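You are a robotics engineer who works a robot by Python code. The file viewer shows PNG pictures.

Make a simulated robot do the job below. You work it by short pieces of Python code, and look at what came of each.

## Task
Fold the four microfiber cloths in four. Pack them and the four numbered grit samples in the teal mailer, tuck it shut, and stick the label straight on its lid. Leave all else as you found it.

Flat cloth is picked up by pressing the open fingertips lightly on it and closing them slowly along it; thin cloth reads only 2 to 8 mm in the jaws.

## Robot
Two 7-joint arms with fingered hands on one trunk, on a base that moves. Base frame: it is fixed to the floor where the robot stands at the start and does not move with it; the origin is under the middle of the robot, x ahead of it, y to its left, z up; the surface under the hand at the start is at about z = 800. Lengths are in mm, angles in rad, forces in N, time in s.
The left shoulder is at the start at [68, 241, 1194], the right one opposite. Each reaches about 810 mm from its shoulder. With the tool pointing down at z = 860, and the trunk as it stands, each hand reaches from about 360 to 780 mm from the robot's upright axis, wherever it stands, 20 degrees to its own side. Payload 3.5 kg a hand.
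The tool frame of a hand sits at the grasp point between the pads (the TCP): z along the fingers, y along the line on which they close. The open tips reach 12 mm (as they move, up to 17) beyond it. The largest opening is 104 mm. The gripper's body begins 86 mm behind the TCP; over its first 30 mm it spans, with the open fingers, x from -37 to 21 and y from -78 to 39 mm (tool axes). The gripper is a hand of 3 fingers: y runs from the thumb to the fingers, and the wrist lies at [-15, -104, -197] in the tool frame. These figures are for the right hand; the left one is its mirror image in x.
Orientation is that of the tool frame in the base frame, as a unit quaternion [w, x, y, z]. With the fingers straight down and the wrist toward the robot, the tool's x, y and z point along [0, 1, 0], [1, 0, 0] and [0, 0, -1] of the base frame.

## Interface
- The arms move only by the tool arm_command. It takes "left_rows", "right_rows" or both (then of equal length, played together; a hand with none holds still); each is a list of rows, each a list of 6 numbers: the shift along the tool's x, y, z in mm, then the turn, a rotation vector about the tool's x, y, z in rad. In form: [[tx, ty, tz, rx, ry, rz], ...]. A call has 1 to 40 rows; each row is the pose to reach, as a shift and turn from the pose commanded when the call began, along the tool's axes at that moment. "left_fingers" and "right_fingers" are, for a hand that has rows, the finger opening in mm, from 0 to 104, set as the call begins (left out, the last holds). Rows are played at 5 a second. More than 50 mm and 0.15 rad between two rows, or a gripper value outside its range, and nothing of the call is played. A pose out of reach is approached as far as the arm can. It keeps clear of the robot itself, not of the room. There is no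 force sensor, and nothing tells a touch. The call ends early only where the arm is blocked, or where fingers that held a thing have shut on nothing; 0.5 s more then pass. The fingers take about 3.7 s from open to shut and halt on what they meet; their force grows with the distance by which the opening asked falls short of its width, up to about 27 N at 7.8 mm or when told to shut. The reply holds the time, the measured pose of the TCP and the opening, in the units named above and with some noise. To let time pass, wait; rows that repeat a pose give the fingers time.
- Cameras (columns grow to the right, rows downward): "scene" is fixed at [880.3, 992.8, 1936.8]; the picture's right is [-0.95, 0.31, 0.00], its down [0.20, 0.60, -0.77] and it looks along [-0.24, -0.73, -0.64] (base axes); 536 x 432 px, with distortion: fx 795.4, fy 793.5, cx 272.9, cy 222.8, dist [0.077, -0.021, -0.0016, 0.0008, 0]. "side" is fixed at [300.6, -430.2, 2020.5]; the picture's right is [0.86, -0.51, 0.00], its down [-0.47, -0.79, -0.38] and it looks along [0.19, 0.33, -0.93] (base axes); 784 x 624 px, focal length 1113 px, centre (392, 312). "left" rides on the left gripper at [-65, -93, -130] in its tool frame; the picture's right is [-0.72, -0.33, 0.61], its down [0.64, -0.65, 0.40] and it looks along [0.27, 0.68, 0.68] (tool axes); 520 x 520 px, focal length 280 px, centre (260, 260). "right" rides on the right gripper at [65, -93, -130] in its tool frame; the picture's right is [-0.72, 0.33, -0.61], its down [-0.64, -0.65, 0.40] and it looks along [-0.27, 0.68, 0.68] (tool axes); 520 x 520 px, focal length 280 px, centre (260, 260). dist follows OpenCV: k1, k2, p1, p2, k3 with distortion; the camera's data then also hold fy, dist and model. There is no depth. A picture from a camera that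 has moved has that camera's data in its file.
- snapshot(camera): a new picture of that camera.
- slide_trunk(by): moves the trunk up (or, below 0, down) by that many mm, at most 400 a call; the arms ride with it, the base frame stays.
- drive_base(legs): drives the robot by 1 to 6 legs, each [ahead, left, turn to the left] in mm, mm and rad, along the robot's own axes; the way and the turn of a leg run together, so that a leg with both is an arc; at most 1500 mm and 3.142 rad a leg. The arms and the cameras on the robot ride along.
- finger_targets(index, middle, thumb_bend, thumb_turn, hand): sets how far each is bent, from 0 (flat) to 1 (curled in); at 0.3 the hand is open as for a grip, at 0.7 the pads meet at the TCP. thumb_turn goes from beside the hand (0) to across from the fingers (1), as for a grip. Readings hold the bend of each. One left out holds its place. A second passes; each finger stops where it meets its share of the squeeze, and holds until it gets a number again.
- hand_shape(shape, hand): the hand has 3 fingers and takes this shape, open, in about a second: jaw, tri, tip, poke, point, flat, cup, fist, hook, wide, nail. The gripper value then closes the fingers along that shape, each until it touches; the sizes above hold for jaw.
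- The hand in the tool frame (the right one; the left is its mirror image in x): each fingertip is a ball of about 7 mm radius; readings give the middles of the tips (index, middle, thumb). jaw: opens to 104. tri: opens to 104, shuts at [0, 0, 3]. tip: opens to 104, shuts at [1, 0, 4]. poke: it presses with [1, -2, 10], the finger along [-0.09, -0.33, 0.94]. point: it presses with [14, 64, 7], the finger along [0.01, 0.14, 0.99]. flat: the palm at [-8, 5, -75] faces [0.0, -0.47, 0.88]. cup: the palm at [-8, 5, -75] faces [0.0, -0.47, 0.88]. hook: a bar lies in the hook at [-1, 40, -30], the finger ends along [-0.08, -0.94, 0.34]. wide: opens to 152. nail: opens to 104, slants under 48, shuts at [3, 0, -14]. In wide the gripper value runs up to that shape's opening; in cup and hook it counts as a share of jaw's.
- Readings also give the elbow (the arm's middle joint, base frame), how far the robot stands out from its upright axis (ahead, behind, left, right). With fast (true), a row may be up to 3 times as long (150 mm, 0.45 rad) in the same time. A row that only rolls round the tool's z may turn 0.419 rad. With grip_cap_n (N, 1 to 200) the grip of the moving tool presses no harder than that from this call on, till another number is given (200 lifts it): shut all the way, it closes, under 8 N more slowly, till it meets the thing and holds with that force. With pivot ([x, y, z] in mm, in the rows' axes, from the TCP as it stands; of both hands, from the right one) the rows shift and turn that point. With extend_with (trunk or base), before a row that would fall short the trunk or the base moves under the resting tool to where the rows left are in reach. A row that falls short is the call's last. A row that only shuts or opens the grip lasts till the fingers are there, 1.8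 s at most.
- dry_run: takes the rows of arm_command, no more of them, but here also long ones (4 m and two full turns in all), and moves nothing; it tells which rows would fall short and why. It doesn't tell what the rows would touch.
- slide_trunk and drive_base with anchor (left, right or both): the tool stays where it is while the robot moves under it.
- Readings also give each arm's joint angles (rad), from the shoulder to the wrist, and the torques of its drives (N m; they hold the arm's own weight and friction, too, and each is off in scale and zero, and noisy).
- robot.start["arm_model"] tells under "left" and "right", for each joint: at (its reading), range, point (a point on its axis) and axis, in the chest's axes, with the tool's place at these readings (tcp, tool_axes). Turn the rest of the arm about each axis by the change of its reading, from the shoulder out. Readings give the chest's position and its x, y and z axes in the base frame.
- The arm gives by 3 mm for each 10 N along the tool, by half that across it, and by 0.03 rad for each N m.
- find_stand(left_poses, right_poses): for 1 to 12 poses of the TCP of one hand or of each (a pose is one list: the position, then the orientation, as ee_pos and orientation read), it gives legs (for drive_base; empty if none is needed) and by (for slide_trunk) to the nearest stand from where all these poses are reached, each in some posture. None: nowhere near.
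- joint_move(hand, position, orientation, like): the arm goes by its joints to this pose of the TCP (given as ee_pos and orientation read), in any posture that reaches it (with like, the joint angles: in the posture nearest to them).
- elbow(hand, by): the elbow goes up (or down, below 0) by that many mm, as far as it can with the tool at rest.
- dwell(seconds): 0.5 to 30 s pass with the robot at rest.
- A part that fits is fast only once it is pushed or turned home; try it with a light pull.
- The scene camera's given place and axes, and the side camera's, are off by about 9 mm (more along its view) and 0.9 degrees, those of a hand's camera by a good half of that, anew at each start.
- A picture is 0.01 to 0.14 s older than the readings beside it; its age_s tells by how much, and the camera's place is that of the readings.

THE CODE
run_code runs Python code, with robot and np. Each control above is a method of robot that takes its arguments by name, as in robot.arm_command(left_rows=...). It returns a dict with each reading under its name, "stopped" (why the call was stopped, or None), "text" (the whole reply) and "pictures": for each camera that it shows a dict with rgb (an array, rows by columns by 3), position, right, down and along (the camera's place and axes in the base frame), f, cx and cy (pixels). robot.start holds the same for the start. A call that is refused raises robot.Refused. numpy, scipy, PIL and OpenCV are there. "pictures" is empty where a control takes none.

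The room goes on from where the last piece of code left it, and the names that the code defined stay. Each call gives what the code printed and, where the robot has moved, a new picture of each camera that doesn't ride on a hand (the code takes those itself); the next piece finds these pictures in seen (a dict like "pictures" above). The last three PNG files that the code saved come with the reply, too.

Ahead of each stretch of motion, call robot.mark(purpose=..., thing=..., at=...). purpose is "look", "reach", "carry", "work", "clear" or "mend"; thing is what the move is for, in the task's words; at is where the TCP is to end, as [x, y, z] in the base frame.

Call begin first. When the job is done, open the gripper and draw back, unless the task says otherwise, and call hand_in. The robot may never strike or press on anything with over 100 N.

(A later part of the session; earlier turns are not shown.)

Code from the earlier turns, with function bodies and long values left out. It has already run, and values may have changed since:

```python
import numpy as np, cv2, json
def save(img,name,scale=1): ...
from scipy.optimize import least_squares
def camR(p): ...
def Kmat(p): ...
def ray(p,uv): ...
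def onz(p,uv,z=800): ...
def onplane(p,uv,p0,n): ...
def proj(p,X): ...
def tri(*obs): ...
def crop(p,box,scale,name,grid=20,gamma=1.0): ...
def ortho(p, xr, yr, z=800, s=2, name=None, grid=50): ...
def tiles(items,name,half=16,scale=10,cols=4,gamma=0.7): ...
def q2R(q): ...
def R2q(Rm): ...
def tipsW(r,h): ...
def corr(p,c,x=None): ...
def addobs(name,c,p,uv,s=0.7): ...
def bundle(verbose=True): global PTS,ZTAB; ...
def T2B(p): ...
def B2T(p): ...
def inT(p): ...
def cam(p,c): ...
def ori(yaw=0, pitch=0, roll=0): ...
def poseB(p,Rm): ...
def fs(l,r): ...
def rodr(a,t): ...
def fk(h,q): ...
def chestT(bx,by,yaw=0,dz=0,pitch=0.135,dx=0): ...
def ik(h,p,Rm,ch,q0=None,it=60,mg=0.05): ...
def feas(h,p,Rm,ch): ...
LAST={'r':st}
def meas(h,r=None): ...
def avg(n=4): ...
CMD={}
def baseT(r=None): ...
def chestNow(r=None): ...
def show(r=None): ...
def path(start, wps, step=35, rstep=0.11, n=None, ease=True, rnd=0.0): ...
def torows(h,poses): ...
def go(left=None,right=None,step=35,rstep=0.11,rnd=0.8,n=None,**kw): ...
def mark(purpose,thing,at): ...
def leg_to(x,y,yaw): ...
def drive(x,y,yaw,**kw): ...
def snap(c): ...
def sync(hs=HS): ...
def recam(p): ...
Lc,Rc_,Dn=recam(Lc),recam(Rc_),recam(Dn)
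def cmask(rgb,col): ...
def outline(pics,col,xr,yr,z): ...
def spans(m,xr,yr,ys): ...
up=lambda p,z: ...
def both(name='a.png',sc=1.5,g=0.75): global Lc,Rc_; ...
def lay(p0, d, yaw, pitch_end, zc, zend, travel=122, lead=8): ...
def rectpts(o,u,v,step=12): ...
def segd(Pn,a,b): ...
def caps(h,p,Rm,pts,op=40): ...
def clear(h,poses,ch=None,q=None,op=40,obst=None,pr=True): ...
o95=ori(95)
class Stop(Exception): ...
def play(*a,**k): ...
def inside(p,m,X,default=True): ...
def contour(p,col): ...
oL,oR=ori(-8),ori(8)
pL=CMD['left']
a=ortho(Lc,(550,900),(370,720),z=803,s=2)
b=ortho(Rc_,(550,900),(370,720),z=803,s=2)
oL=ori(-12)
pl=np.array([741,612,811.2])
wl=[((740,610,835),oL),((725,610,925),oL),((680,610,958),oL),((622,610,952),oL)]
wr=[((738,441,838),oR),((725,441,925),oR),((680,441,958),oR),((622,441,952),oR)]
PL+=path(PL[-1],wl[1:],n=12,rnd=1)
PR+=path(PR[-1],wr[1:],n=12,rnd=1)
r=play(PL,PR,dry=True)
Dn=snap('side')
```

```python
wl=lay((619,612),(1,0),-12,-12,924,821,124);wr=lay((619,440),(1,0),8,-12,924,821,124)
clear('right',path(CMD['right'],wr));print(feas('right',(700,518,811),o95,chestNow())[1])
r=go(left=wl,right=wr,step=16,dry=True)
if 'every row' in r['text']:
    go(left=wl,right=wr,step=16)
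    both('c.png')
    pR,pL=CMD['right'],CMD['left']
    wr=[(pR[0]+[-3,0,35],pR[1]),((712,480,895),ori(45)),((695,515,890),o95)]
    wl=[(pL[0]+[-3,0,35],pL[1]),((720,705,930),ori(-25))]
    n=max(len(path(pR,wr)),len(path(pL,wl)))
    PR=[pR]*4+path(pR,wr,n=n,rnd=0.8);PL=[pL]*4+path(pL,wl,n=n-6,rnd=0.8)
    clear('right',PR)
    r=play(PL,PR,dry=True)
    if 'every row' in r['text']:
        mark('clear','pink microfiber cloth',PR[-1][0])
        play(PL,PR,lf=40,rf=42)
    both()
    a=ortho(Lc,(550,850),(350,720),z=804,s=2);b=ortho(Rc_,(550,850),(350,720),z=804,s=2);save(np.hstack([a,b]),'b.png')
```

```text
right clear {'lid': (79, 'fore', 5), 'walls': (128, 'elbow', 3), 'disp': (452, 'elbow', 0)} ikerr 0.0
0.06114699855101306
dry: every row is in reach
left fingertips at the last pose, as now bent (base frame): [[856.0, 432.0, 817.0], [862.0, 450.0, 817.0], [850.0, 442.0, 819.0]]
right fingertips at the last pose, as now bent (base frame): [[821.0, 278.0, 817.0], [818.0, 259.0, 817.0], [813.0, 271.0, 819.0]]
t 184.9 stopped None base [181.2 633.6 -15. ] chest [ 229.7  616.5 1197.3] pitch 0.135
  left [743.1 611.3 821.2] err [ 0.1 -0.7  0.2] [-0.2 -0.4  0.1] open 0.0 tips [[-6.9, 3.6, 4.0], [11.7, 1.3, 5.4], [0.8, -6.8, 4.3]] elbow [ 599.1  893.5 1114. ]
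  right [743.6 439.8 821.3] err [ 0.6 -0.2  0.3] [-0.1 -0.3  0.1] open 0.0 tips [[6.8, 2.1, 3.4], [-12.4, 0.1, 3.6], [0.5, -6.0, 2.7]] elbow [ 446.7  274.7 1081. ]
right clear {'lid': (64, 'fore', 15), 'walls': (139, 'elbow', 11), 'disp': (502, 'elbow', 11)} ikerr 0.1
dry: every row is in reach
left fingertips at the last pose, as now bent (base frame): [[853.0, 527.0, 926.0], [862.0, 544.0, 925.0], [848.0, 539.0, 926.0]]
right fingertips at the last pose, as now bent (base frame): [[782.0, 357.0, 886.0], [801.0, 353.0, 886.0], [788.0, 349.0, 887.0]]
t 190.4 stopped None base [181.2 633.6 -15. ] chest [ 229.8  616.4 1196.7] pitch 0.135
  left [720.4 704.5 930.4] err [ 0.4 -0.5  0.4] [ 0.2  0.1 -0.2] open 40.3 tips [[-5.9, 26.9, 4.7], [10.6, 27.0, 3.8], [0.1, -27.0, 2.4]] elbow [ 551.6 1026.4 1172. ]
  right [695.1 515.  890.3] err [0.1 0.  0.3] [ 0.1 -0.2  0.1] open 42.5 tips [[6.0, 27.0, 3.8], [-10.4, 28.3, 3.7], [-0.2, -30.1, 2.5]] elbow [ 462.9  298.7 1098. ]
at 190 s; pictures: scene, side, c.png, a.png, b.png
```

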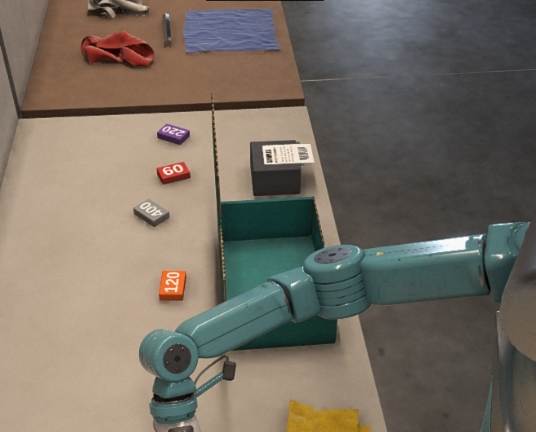

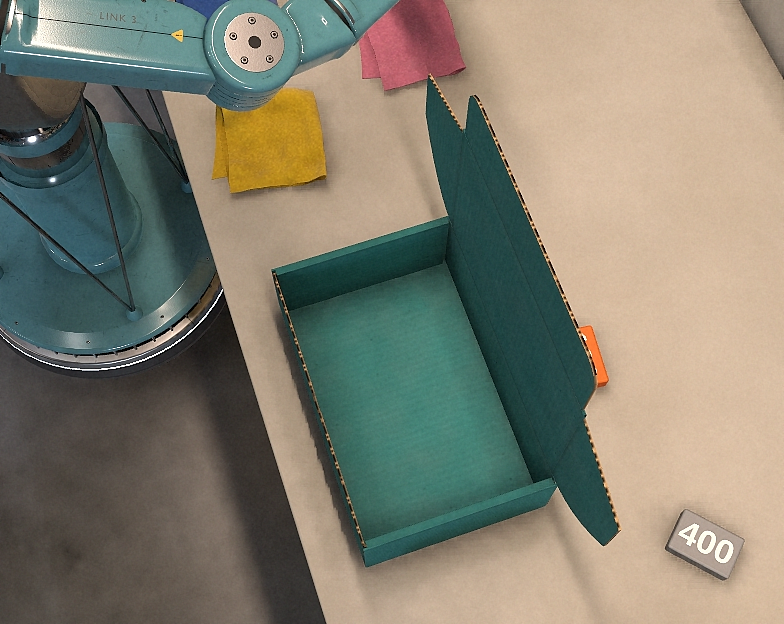

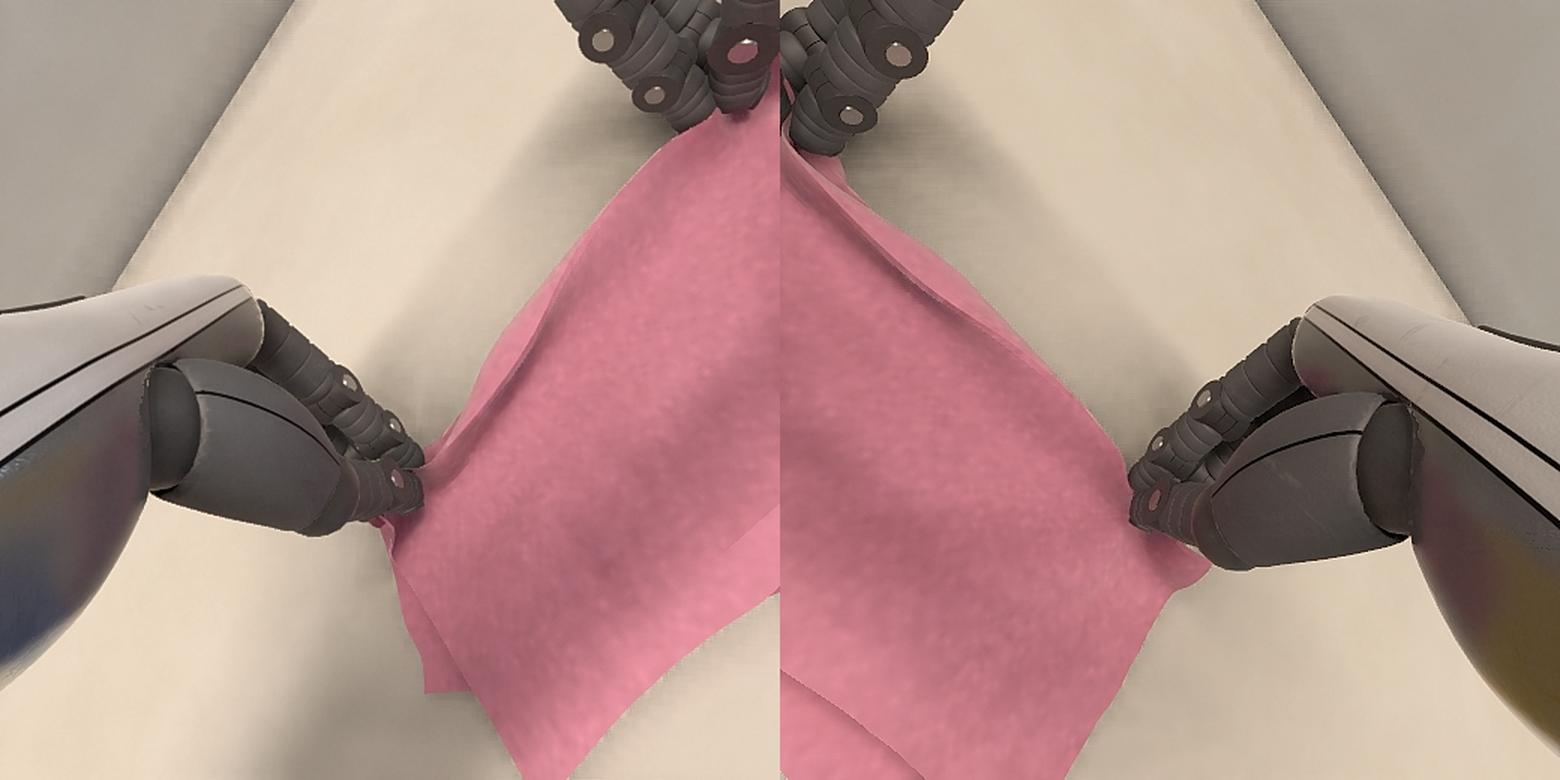

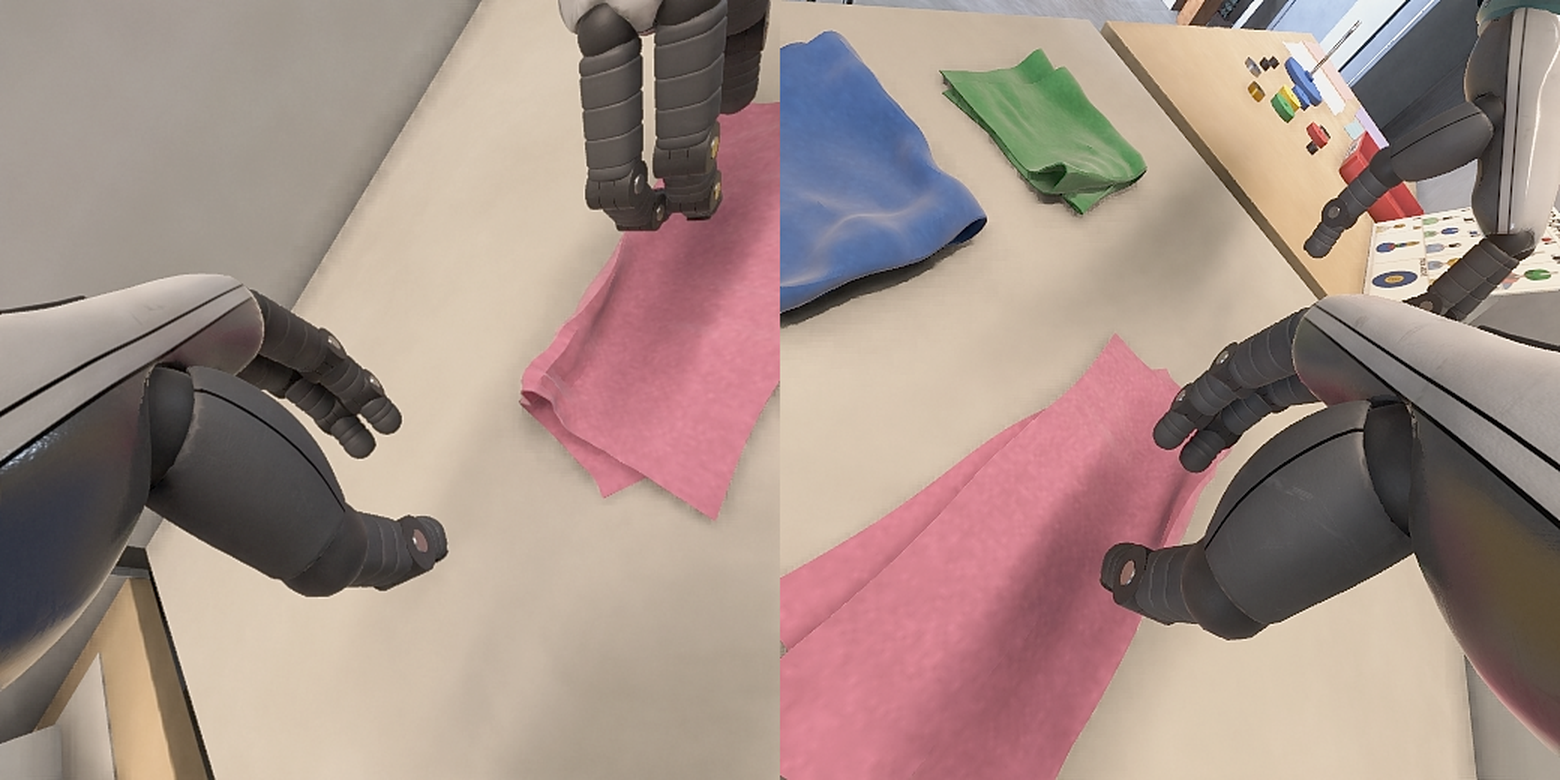

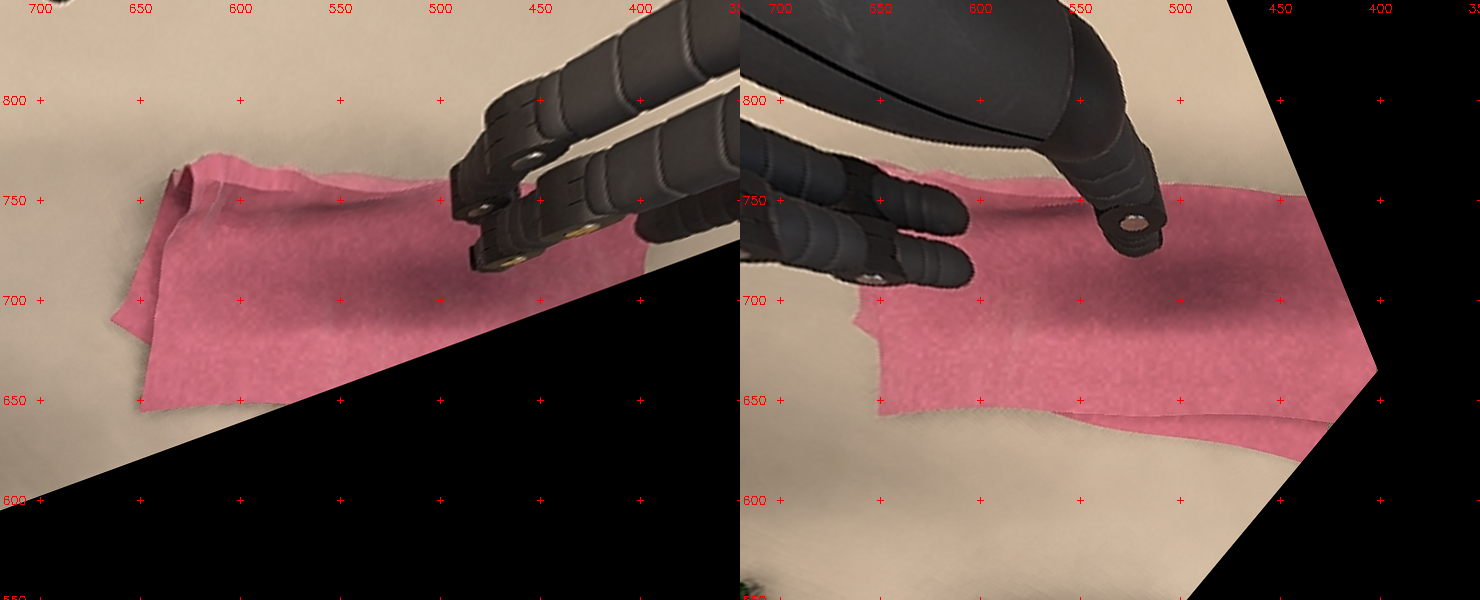

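```python
Dn=snap('side')
crop(Lc,(330,190,500,360),7,'a.png',gamma=1.0)
ortho(Dn,(560,820),(340,600),z=804,s=3,name='b.png');crop(Rc_,(0,0,300,200),4,'c.png',gamma=0.8);
```

```text
at 190 s; pictures: a.png, b.png, c.png
```

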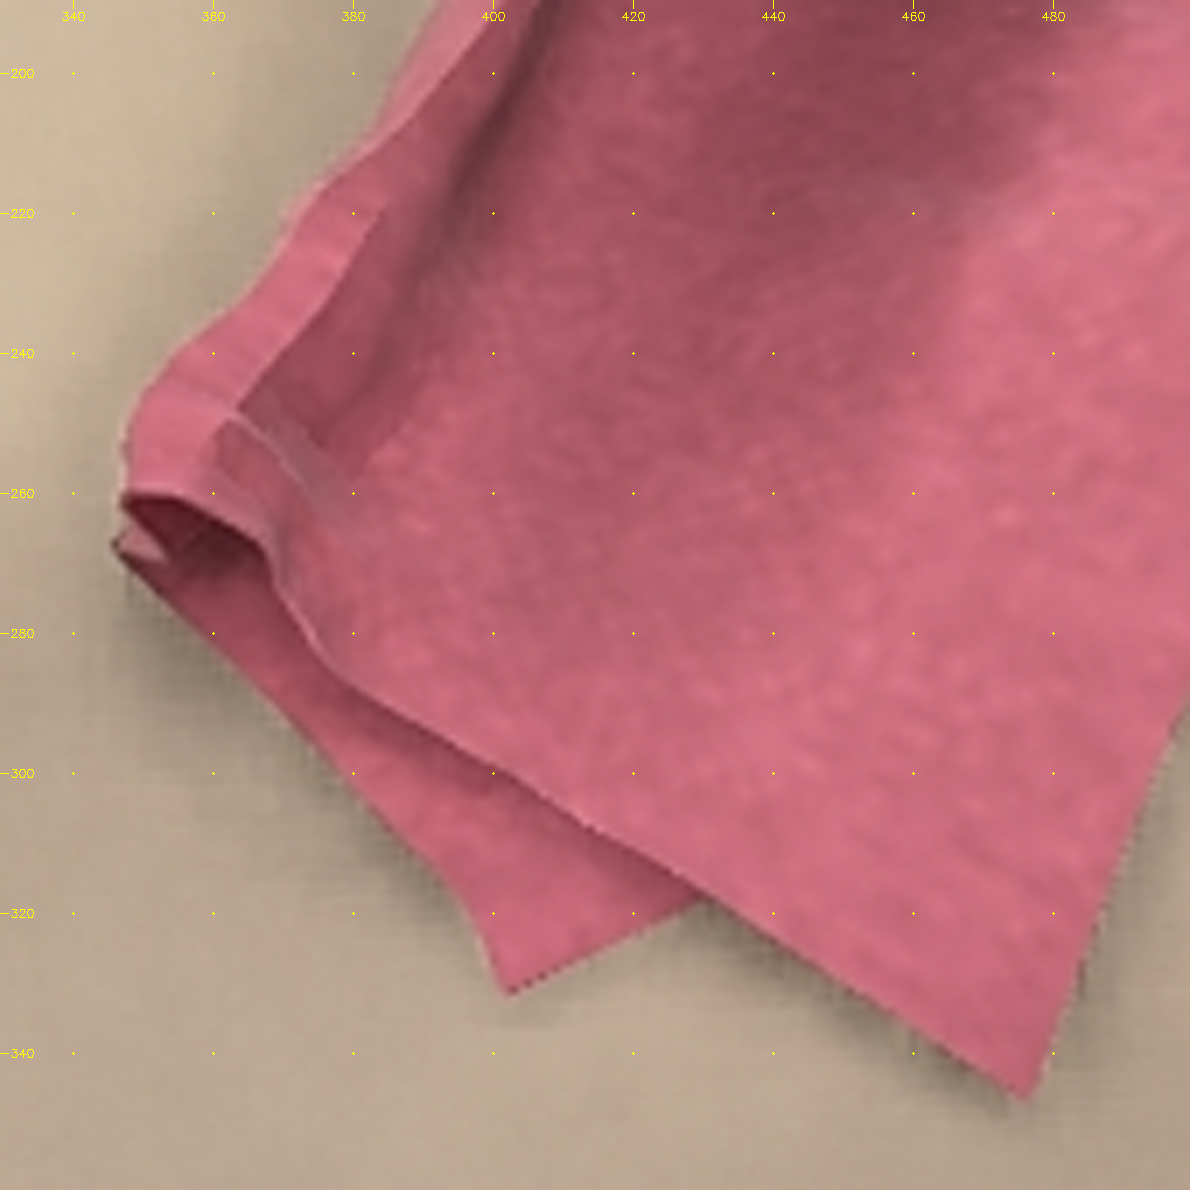

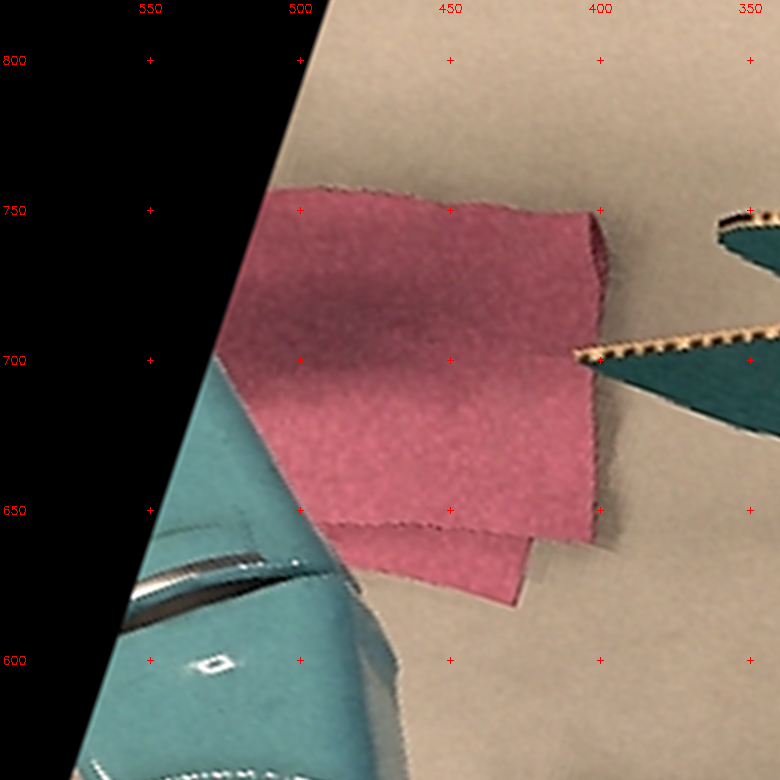

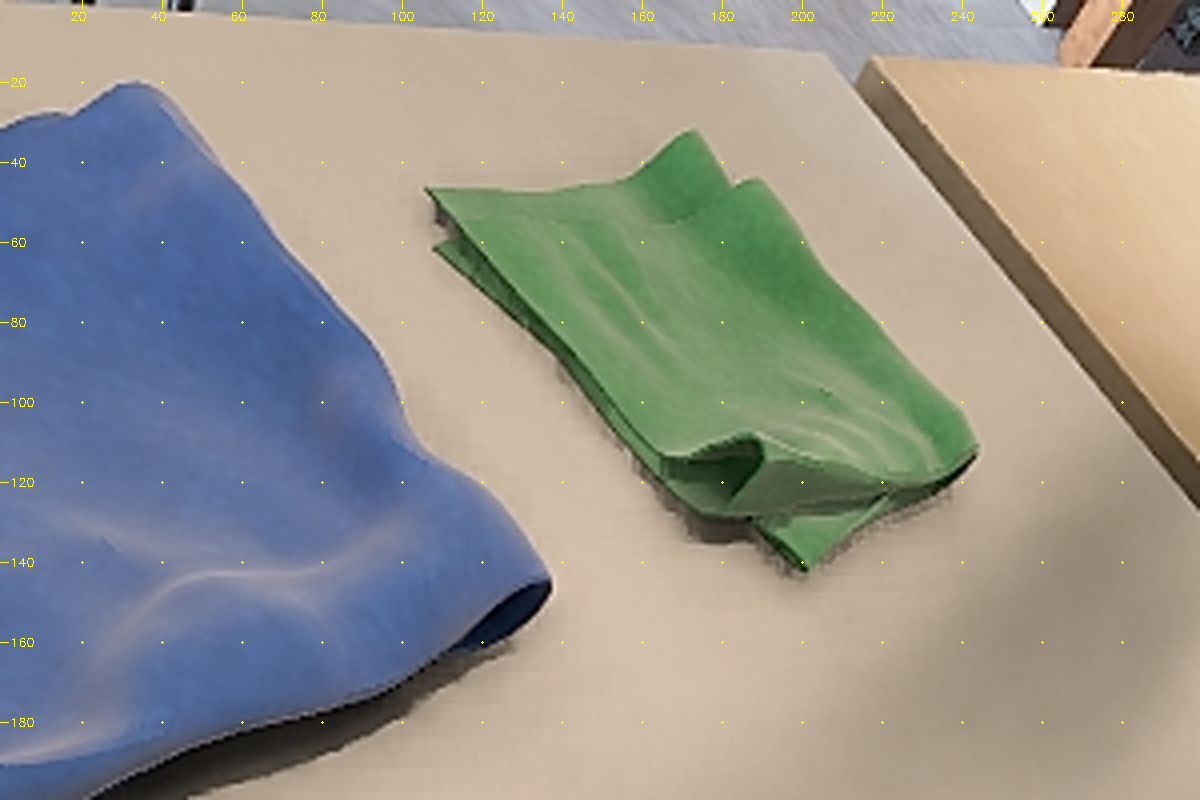

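```python
def tipPose(h,i,X,Rm):
    t=np.array(LAST['r'][h+'_fingertips'][i]);return (np.array(X,float)-Rm@t,Rm)
o=ori(-8,16)
a=np.array([651.5,639,807.3]);b=a+[33,8,0.3]
PL=path(CMD['left'],[tipPose('left',2,up(a,45),o),tipPose('left',2,up(a,8),o)],step=25,rnd=.8)+[tipPose('left',2,up(a,2),o),tipPose('left',2,a,o)]
PL2=path(PL[-1],[tipPose('left',2,b,o)],n=6)
r=play(left=PL+PL2,dry=True)
if 'every row' in r['text']:
    mark('mend','pink microfiber cloth',PL2[-1][0])
    play(left=PL);both('c.png')
    play(left=PL2)
both()
a_=ortho(Lc,(550,850),(350,720),z=804,s=2);b_=ortho(Rc_,(550,850),(350,720),z=804,s=2);save(np.hstack([a_,b_]),'b.png')
```

```text
dry: every row is in reach
left fingertips at the last pose, as now bent (base frame): [[854.0, 462.0, 821.0], [860.0, 478.0, 821.0], [806.0, 486.0, 807.0]]
t 192.8 stopped None base [181.2 633.6 -15. ] chest [ 229.3  616.5 1197.2] pitch 0.135
  left [676.3 634.7 819.9] err [-0.2 -0.7  2.9] [-0.1  0.1 -0.3] open 40.1 tips [[-5.9, 26.9, 4.7], [10.6, 27.0, 3.8], [-0.1, -26.9, 2.9]] elbow [ 570.7  934.3 1067. ]
  right [694.7 514.8 890.3] err [-0.3 -0.2  0.3] [ 0.1 -0.2 -0. ] open 42.5 tips [[6.0, 27.0, 3.8], [-10.4, 28.3, 3.7], [-0.2, -30.1, 2.5]] elbow [ 462.9  298.7 1099. ]
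t 194.4 stopped None base [181.2 633.6 -15. ] chest [ 229.3  616.5 1197.1] pitch 0.135
  left [709.2 641.9 820.4] err [-0.3 -1.5  3.1] [-0.2  0.2 -0.2] open 41.3 tips [[-5.9, 26.9, 4.7], [10.6, 27.0, 3.8], [0.7, -29.0, 3.4]] elbow [ 571.   942.6 1075. ]
  right [694.6 514.8 890.4] err [-0.4 -0.2  0.4] [ 0.1 -0.2 -0. ] open 42.5 tips [[6.0, 27.0, 3.8], [-10.4, 28.3, 3.7], [-0.2, -30.1, 2.5]] elbow [ 462.9  298.7 1099. ]
at 194 s; pictures: scene, side, c.png, a.png, b.png
```

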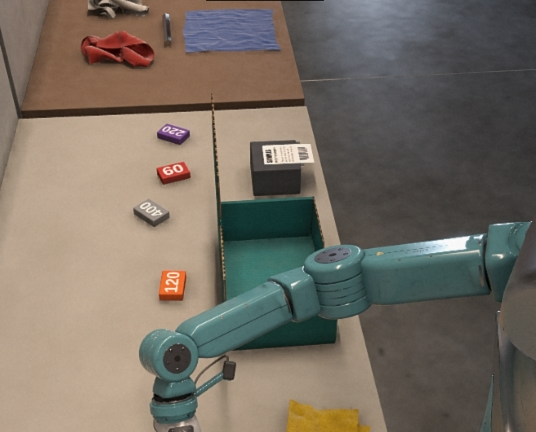

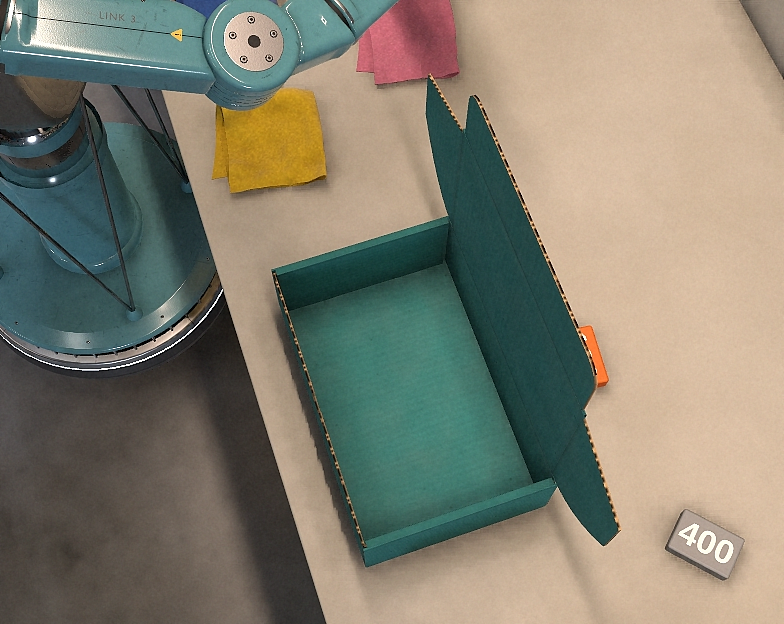

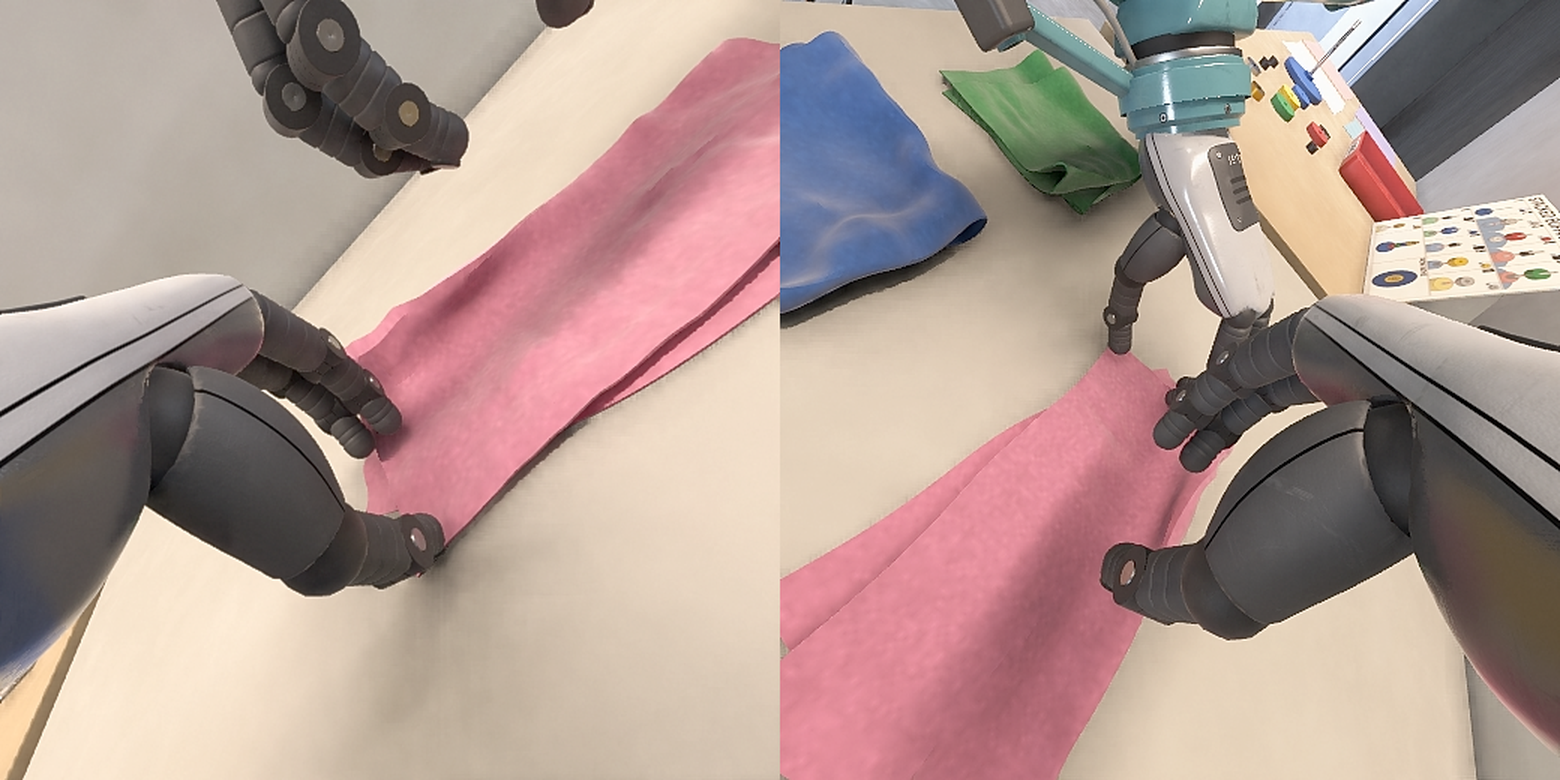

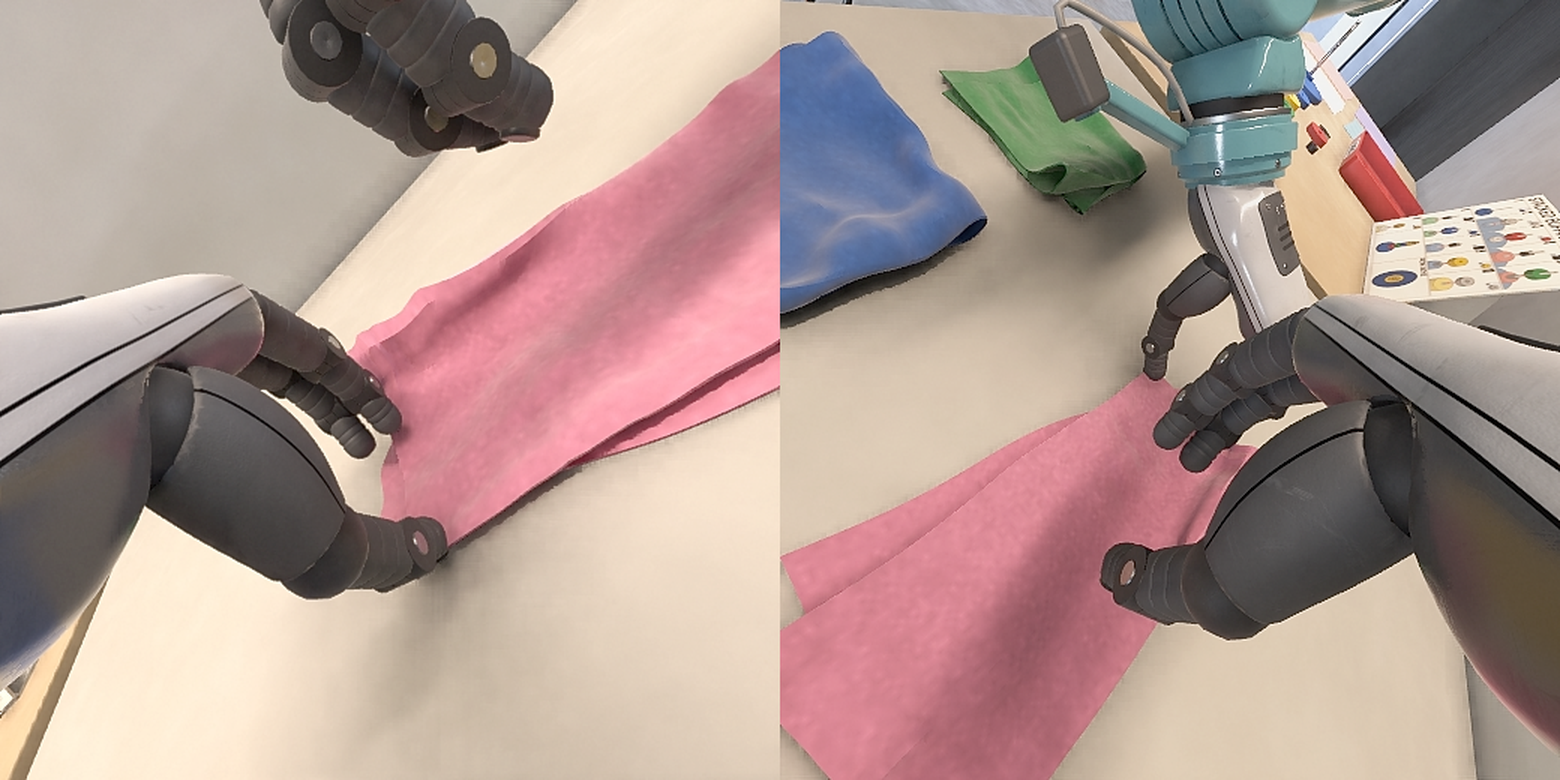

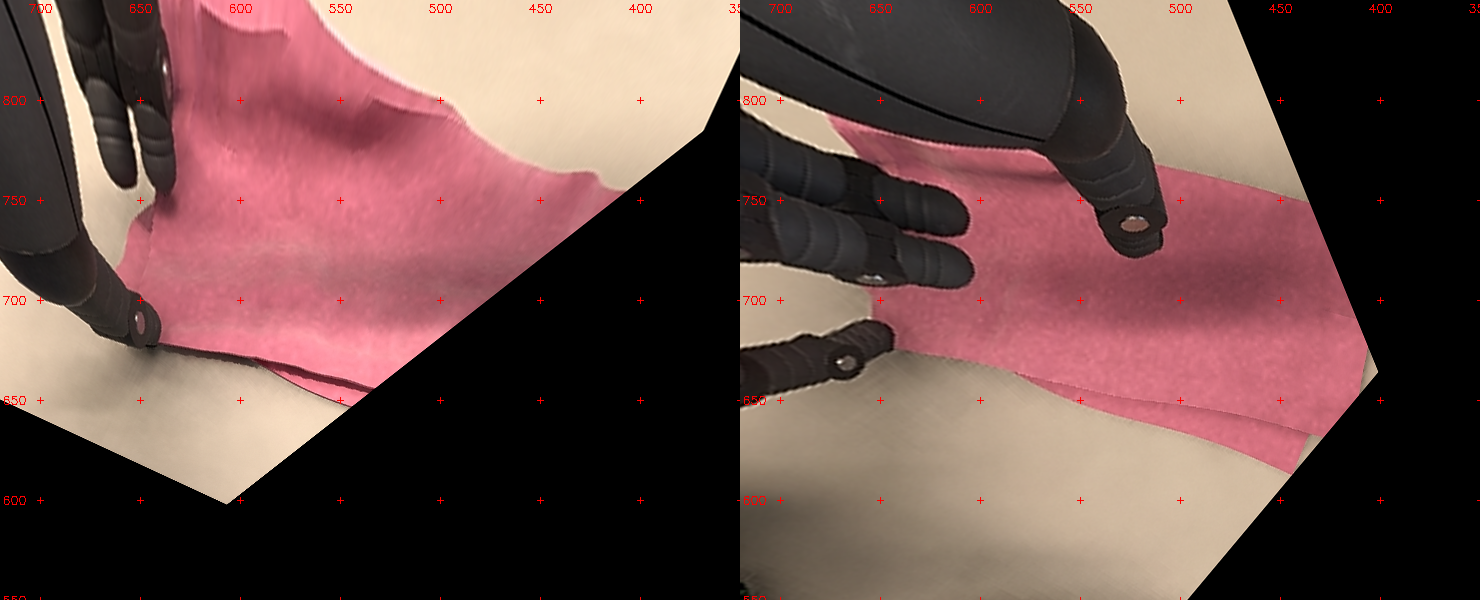

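```python
tR=np.array(LAST['r']['right_fingertips'])
A,B=np.array([623.5,453,0]),np.array([641.5,508,0])
def res(x):
    Rm=ori(*x);d=Rm@(tR[0]-tR[2]);m=Rm@(tR[1]-tR[0]);u=(B-A)/np.linalg.norm(B-A)
    return [d[2],np.cross(u,d)[2],m[2]-6.5]
x=least_squares(res,[70,0,-20]).x;o=ori(*x);print(x)
a=np.array([623.5,453,808.0])
PR=path(CMD['right'],[tipPose('right',2,up(a,35),o),tipPose('right',2,up(a,8),o)],step=25,rnd=.8)+[tipPose('right',2,up(a,2),o),tipPose('right',2,a,o)]
print(PR[-1][0]+tR@o.T)
clear('right',PR);r=play(right=PR,dry=True)
```

```text
[ 66.7   3.6 -22.7]
[[641.4 507.6 808. ]
 [655.6 502.4 814.5]
 [623.5 453.  808. ]]
right clear {'lid': (71, 'fore', 1), 'walls': (85, 'elbow', 10), 'disp': (445, 'elbow', 6)} ikerr 0.1
dry: every row is in reach
right fingertips at the last pose, as now bent (base frame): [[736.0, 359.0, 808.0], [748.0, 350.0, 814.0], [706.0, 309.0, 807.0]]
at 194 s; pictures: scene, side
```

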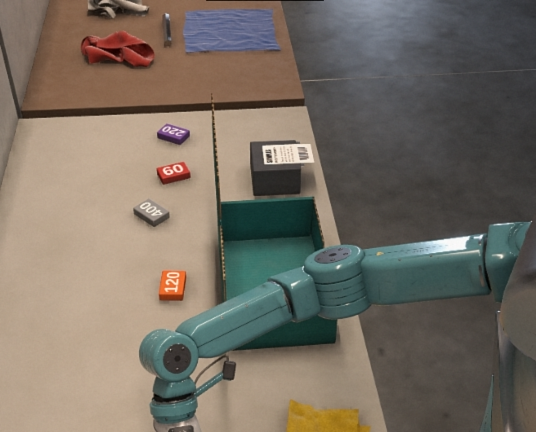

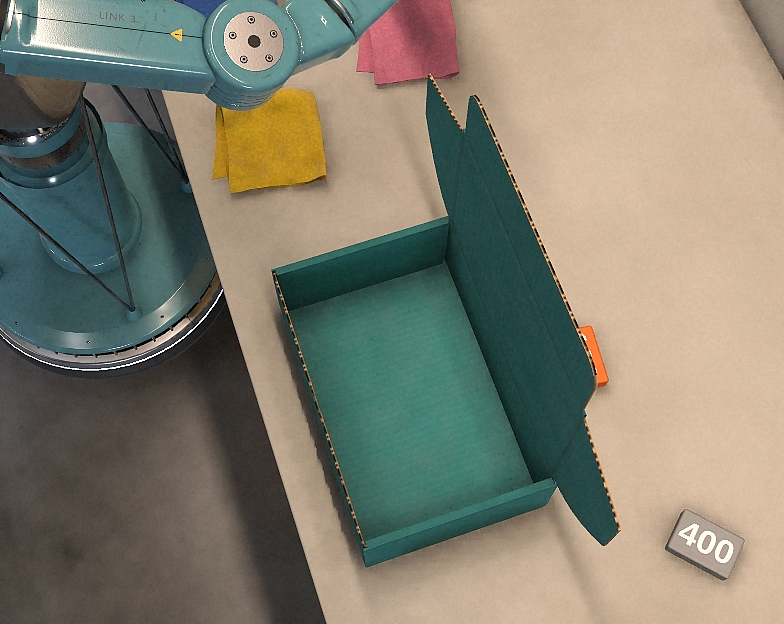

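```python
play(right=PR)
pL=CMD['left']
play(left=path(pL,[(pL[0]+[27,11,1.2],pL[1])],n=6))
both();Dn=snap('side')
a_=ortho(Lc,(550,850),(350,720),z=804,s=2);b_=ortho(Rc_,(550,850),(350,720),z=804,s=2);save(np.hstack([a_,b_]),'b.png')
```

```text
t 197.0 stopped None base [181.2 633.6 -15. ] chest [ 228.9  616.6 1197.5] pitch 0.134
  left [709.5 641.8 820.5] err [-0.1 -1.6  3.2] [-0.2  0.  -0.1] open 40.3 tips [[-5.9, 26.9, 4.7], [10.6, 27.0, 3.8], [0.3, -28.1, 2.5]] elbow [ 571.   942.6 1075. ]
  right [634.1 480.4 813.7] err [-0.2 -0.5  1.6] [-0.2  0.1 -0.1] open 42.5 tips [[6.0, 27.0, 3.8], [-10.4, 28.3, 3.7], [-0.2, -30.1, 2.5]] elbow [ 352.1  187.5 1027. ]
t 198.5 stopped None base [181.2 633.6 -15. ] chest [ 228.9  616.6 1197.8] pitch 0.134
  left [736.2 653.  821. ] err [-0.3 -1.4  2.5] [ 0.   0.2 -0.2] open 38.9 tips [[-5.9, 26.9, 4.7], [10.6, 27.0, 3.8], [0.3, -28.1, 2.5]] elbow [ 572.4  950.1 1084.9]
  right [634.5 480.2 813.6] err [ 0.2 -0.7  1.5] [-0.2  0.   0.1] open 42.5 tips [[6.0, 27.0, 3.8], [-10.4, 28.3, 3.7], [-0.4, -29.1, 3.0]] elbow [ 351.9  188.5 1028. ]
at 199 s; pictures: scene, side, a.png, b.png
```

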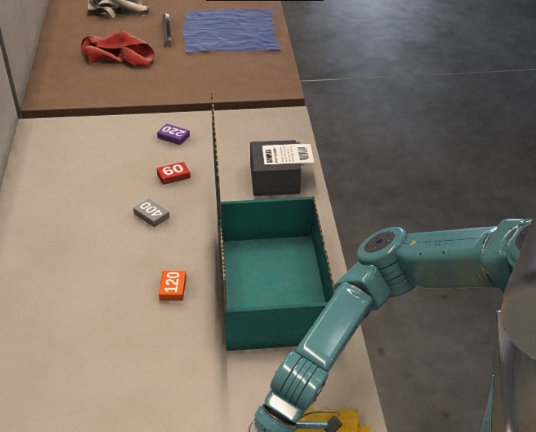

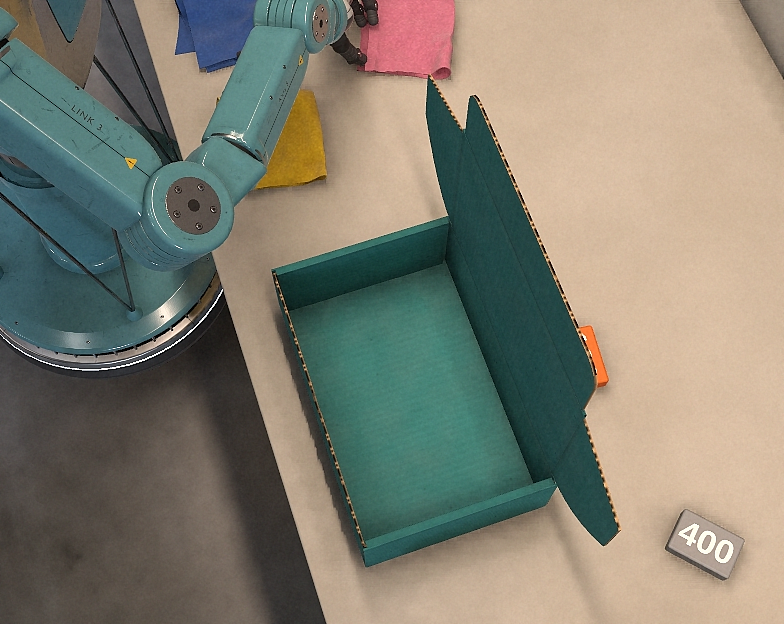

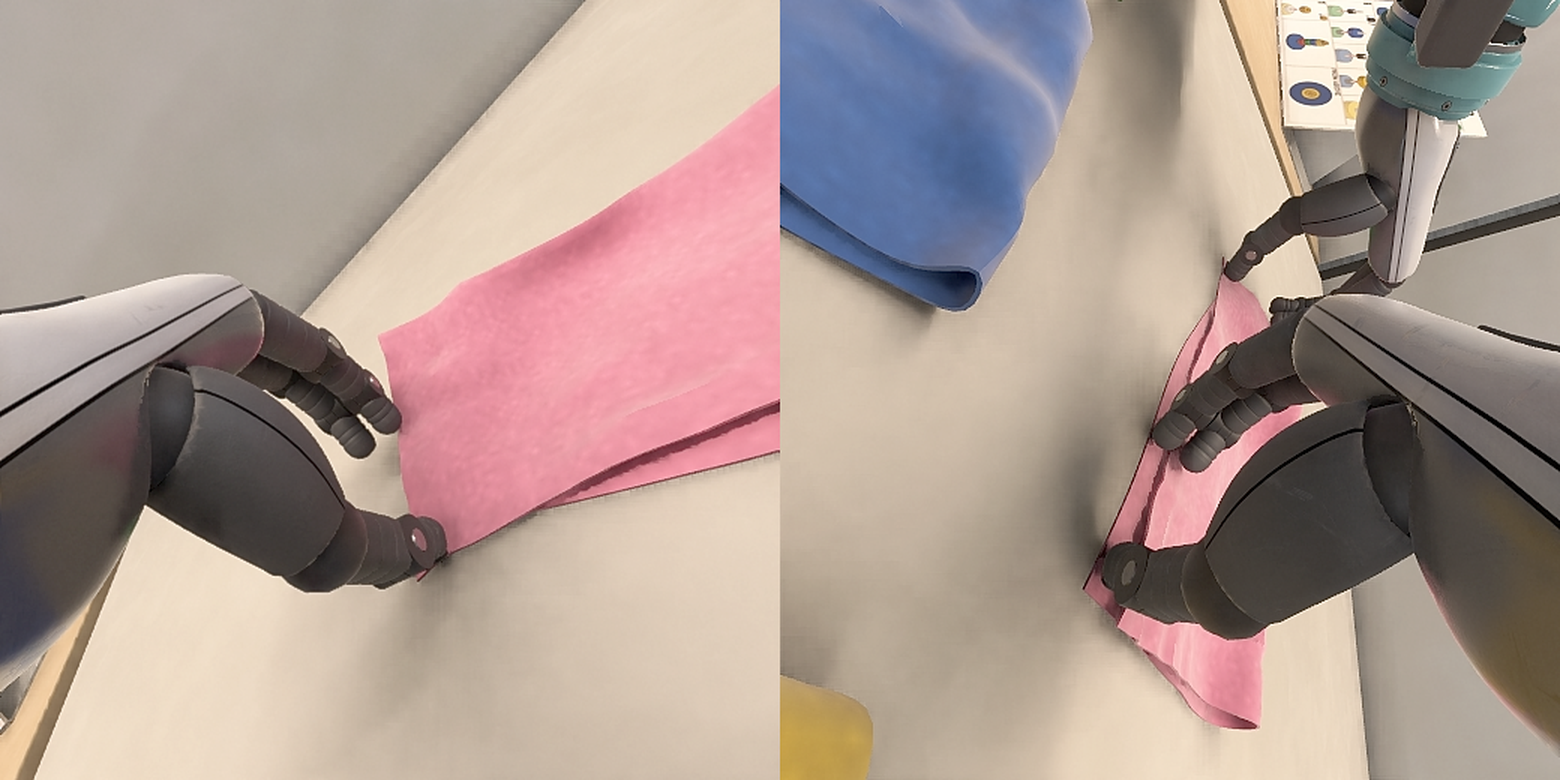

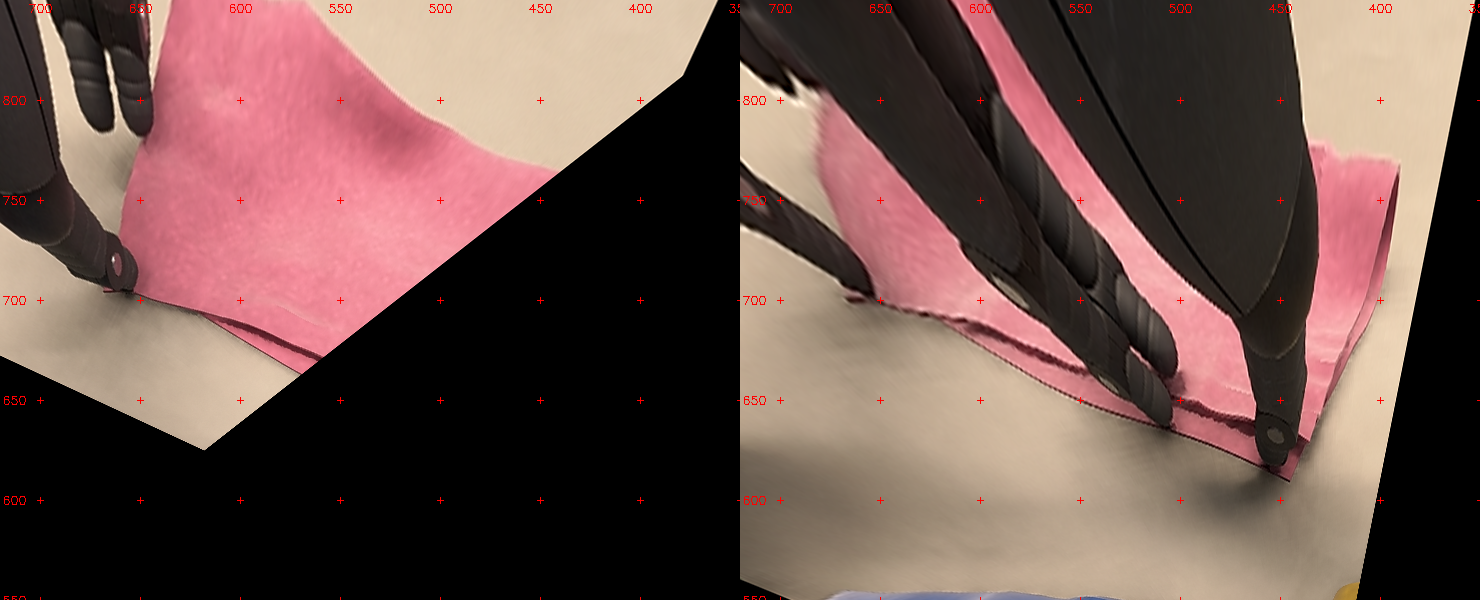

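```python
pR,pL=CMD['right'],CMD['left']
wr=[(pR[0]+[0,0,35],pR[1]),((715,530,890),ori(78))]
wl=[(pL[0]+[0,0,35],pL[1]),((735,735,935),ori(-30))]
mark('reach','pink microfiber cloth',(722,535,811))
r=go(left=wl,right=wr,step=28,dry=True)
if 'every row' in r['text']: go(left=wl,right=wr,step=28)
both();Dn=snap('side')
a_=ortho(Lc,(570,870),(350,720),z=804,s=2);b_=ortho(Rc_,(570,870),(350,720),z=804,s=2);save(np.hstack([a_,b_]),'b.png')
ortho(Dn,(570,870),(350,720),z=804,s=2,name='c.png');
```

```text
dry: every row is in reach
left fingertips at the last pose, as now bent (base frame): [[891.0, 538.0, 931.0], [903.0, 551.0, 931.0], [854.0, 580.0, 932.0]]
right fingertips at the last pose, as now bent (base frame): [[818.0, 393.0, 886.0], [833.0, 386.0, 886.0], [800.0, 339.0, 887.0]]
t 200.7 stopped None base [181.2 633.6 -15. ] chest [ 229.6  616.6 1197.7] pitch 0.134
  left [735.  734.7 935.9] err [ 0.  -0.3  0.9] [-0.2  0.1 -0.1] open 40.8 tips [[-5.9, 26.9, 4.7], [10.6, 27.0, 3.8], [0.3, -28.1, 2.5]] elbow [ 533.4 1049.  1185. ]
  right [715.4 529.7 890.1] err [ 0.4 -0.3  0.1] [-0.1 -0.2  0.2] open 42.0 tips [[6.0, 27.0, 3.8], [-10.4, 28.3, 3.7], [0.3, -27.5, 3.2]] elbow [ 460.6  295.1 1097. ]
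at 201 s; pictures: scene, side, a.png, b.png, c.png
```

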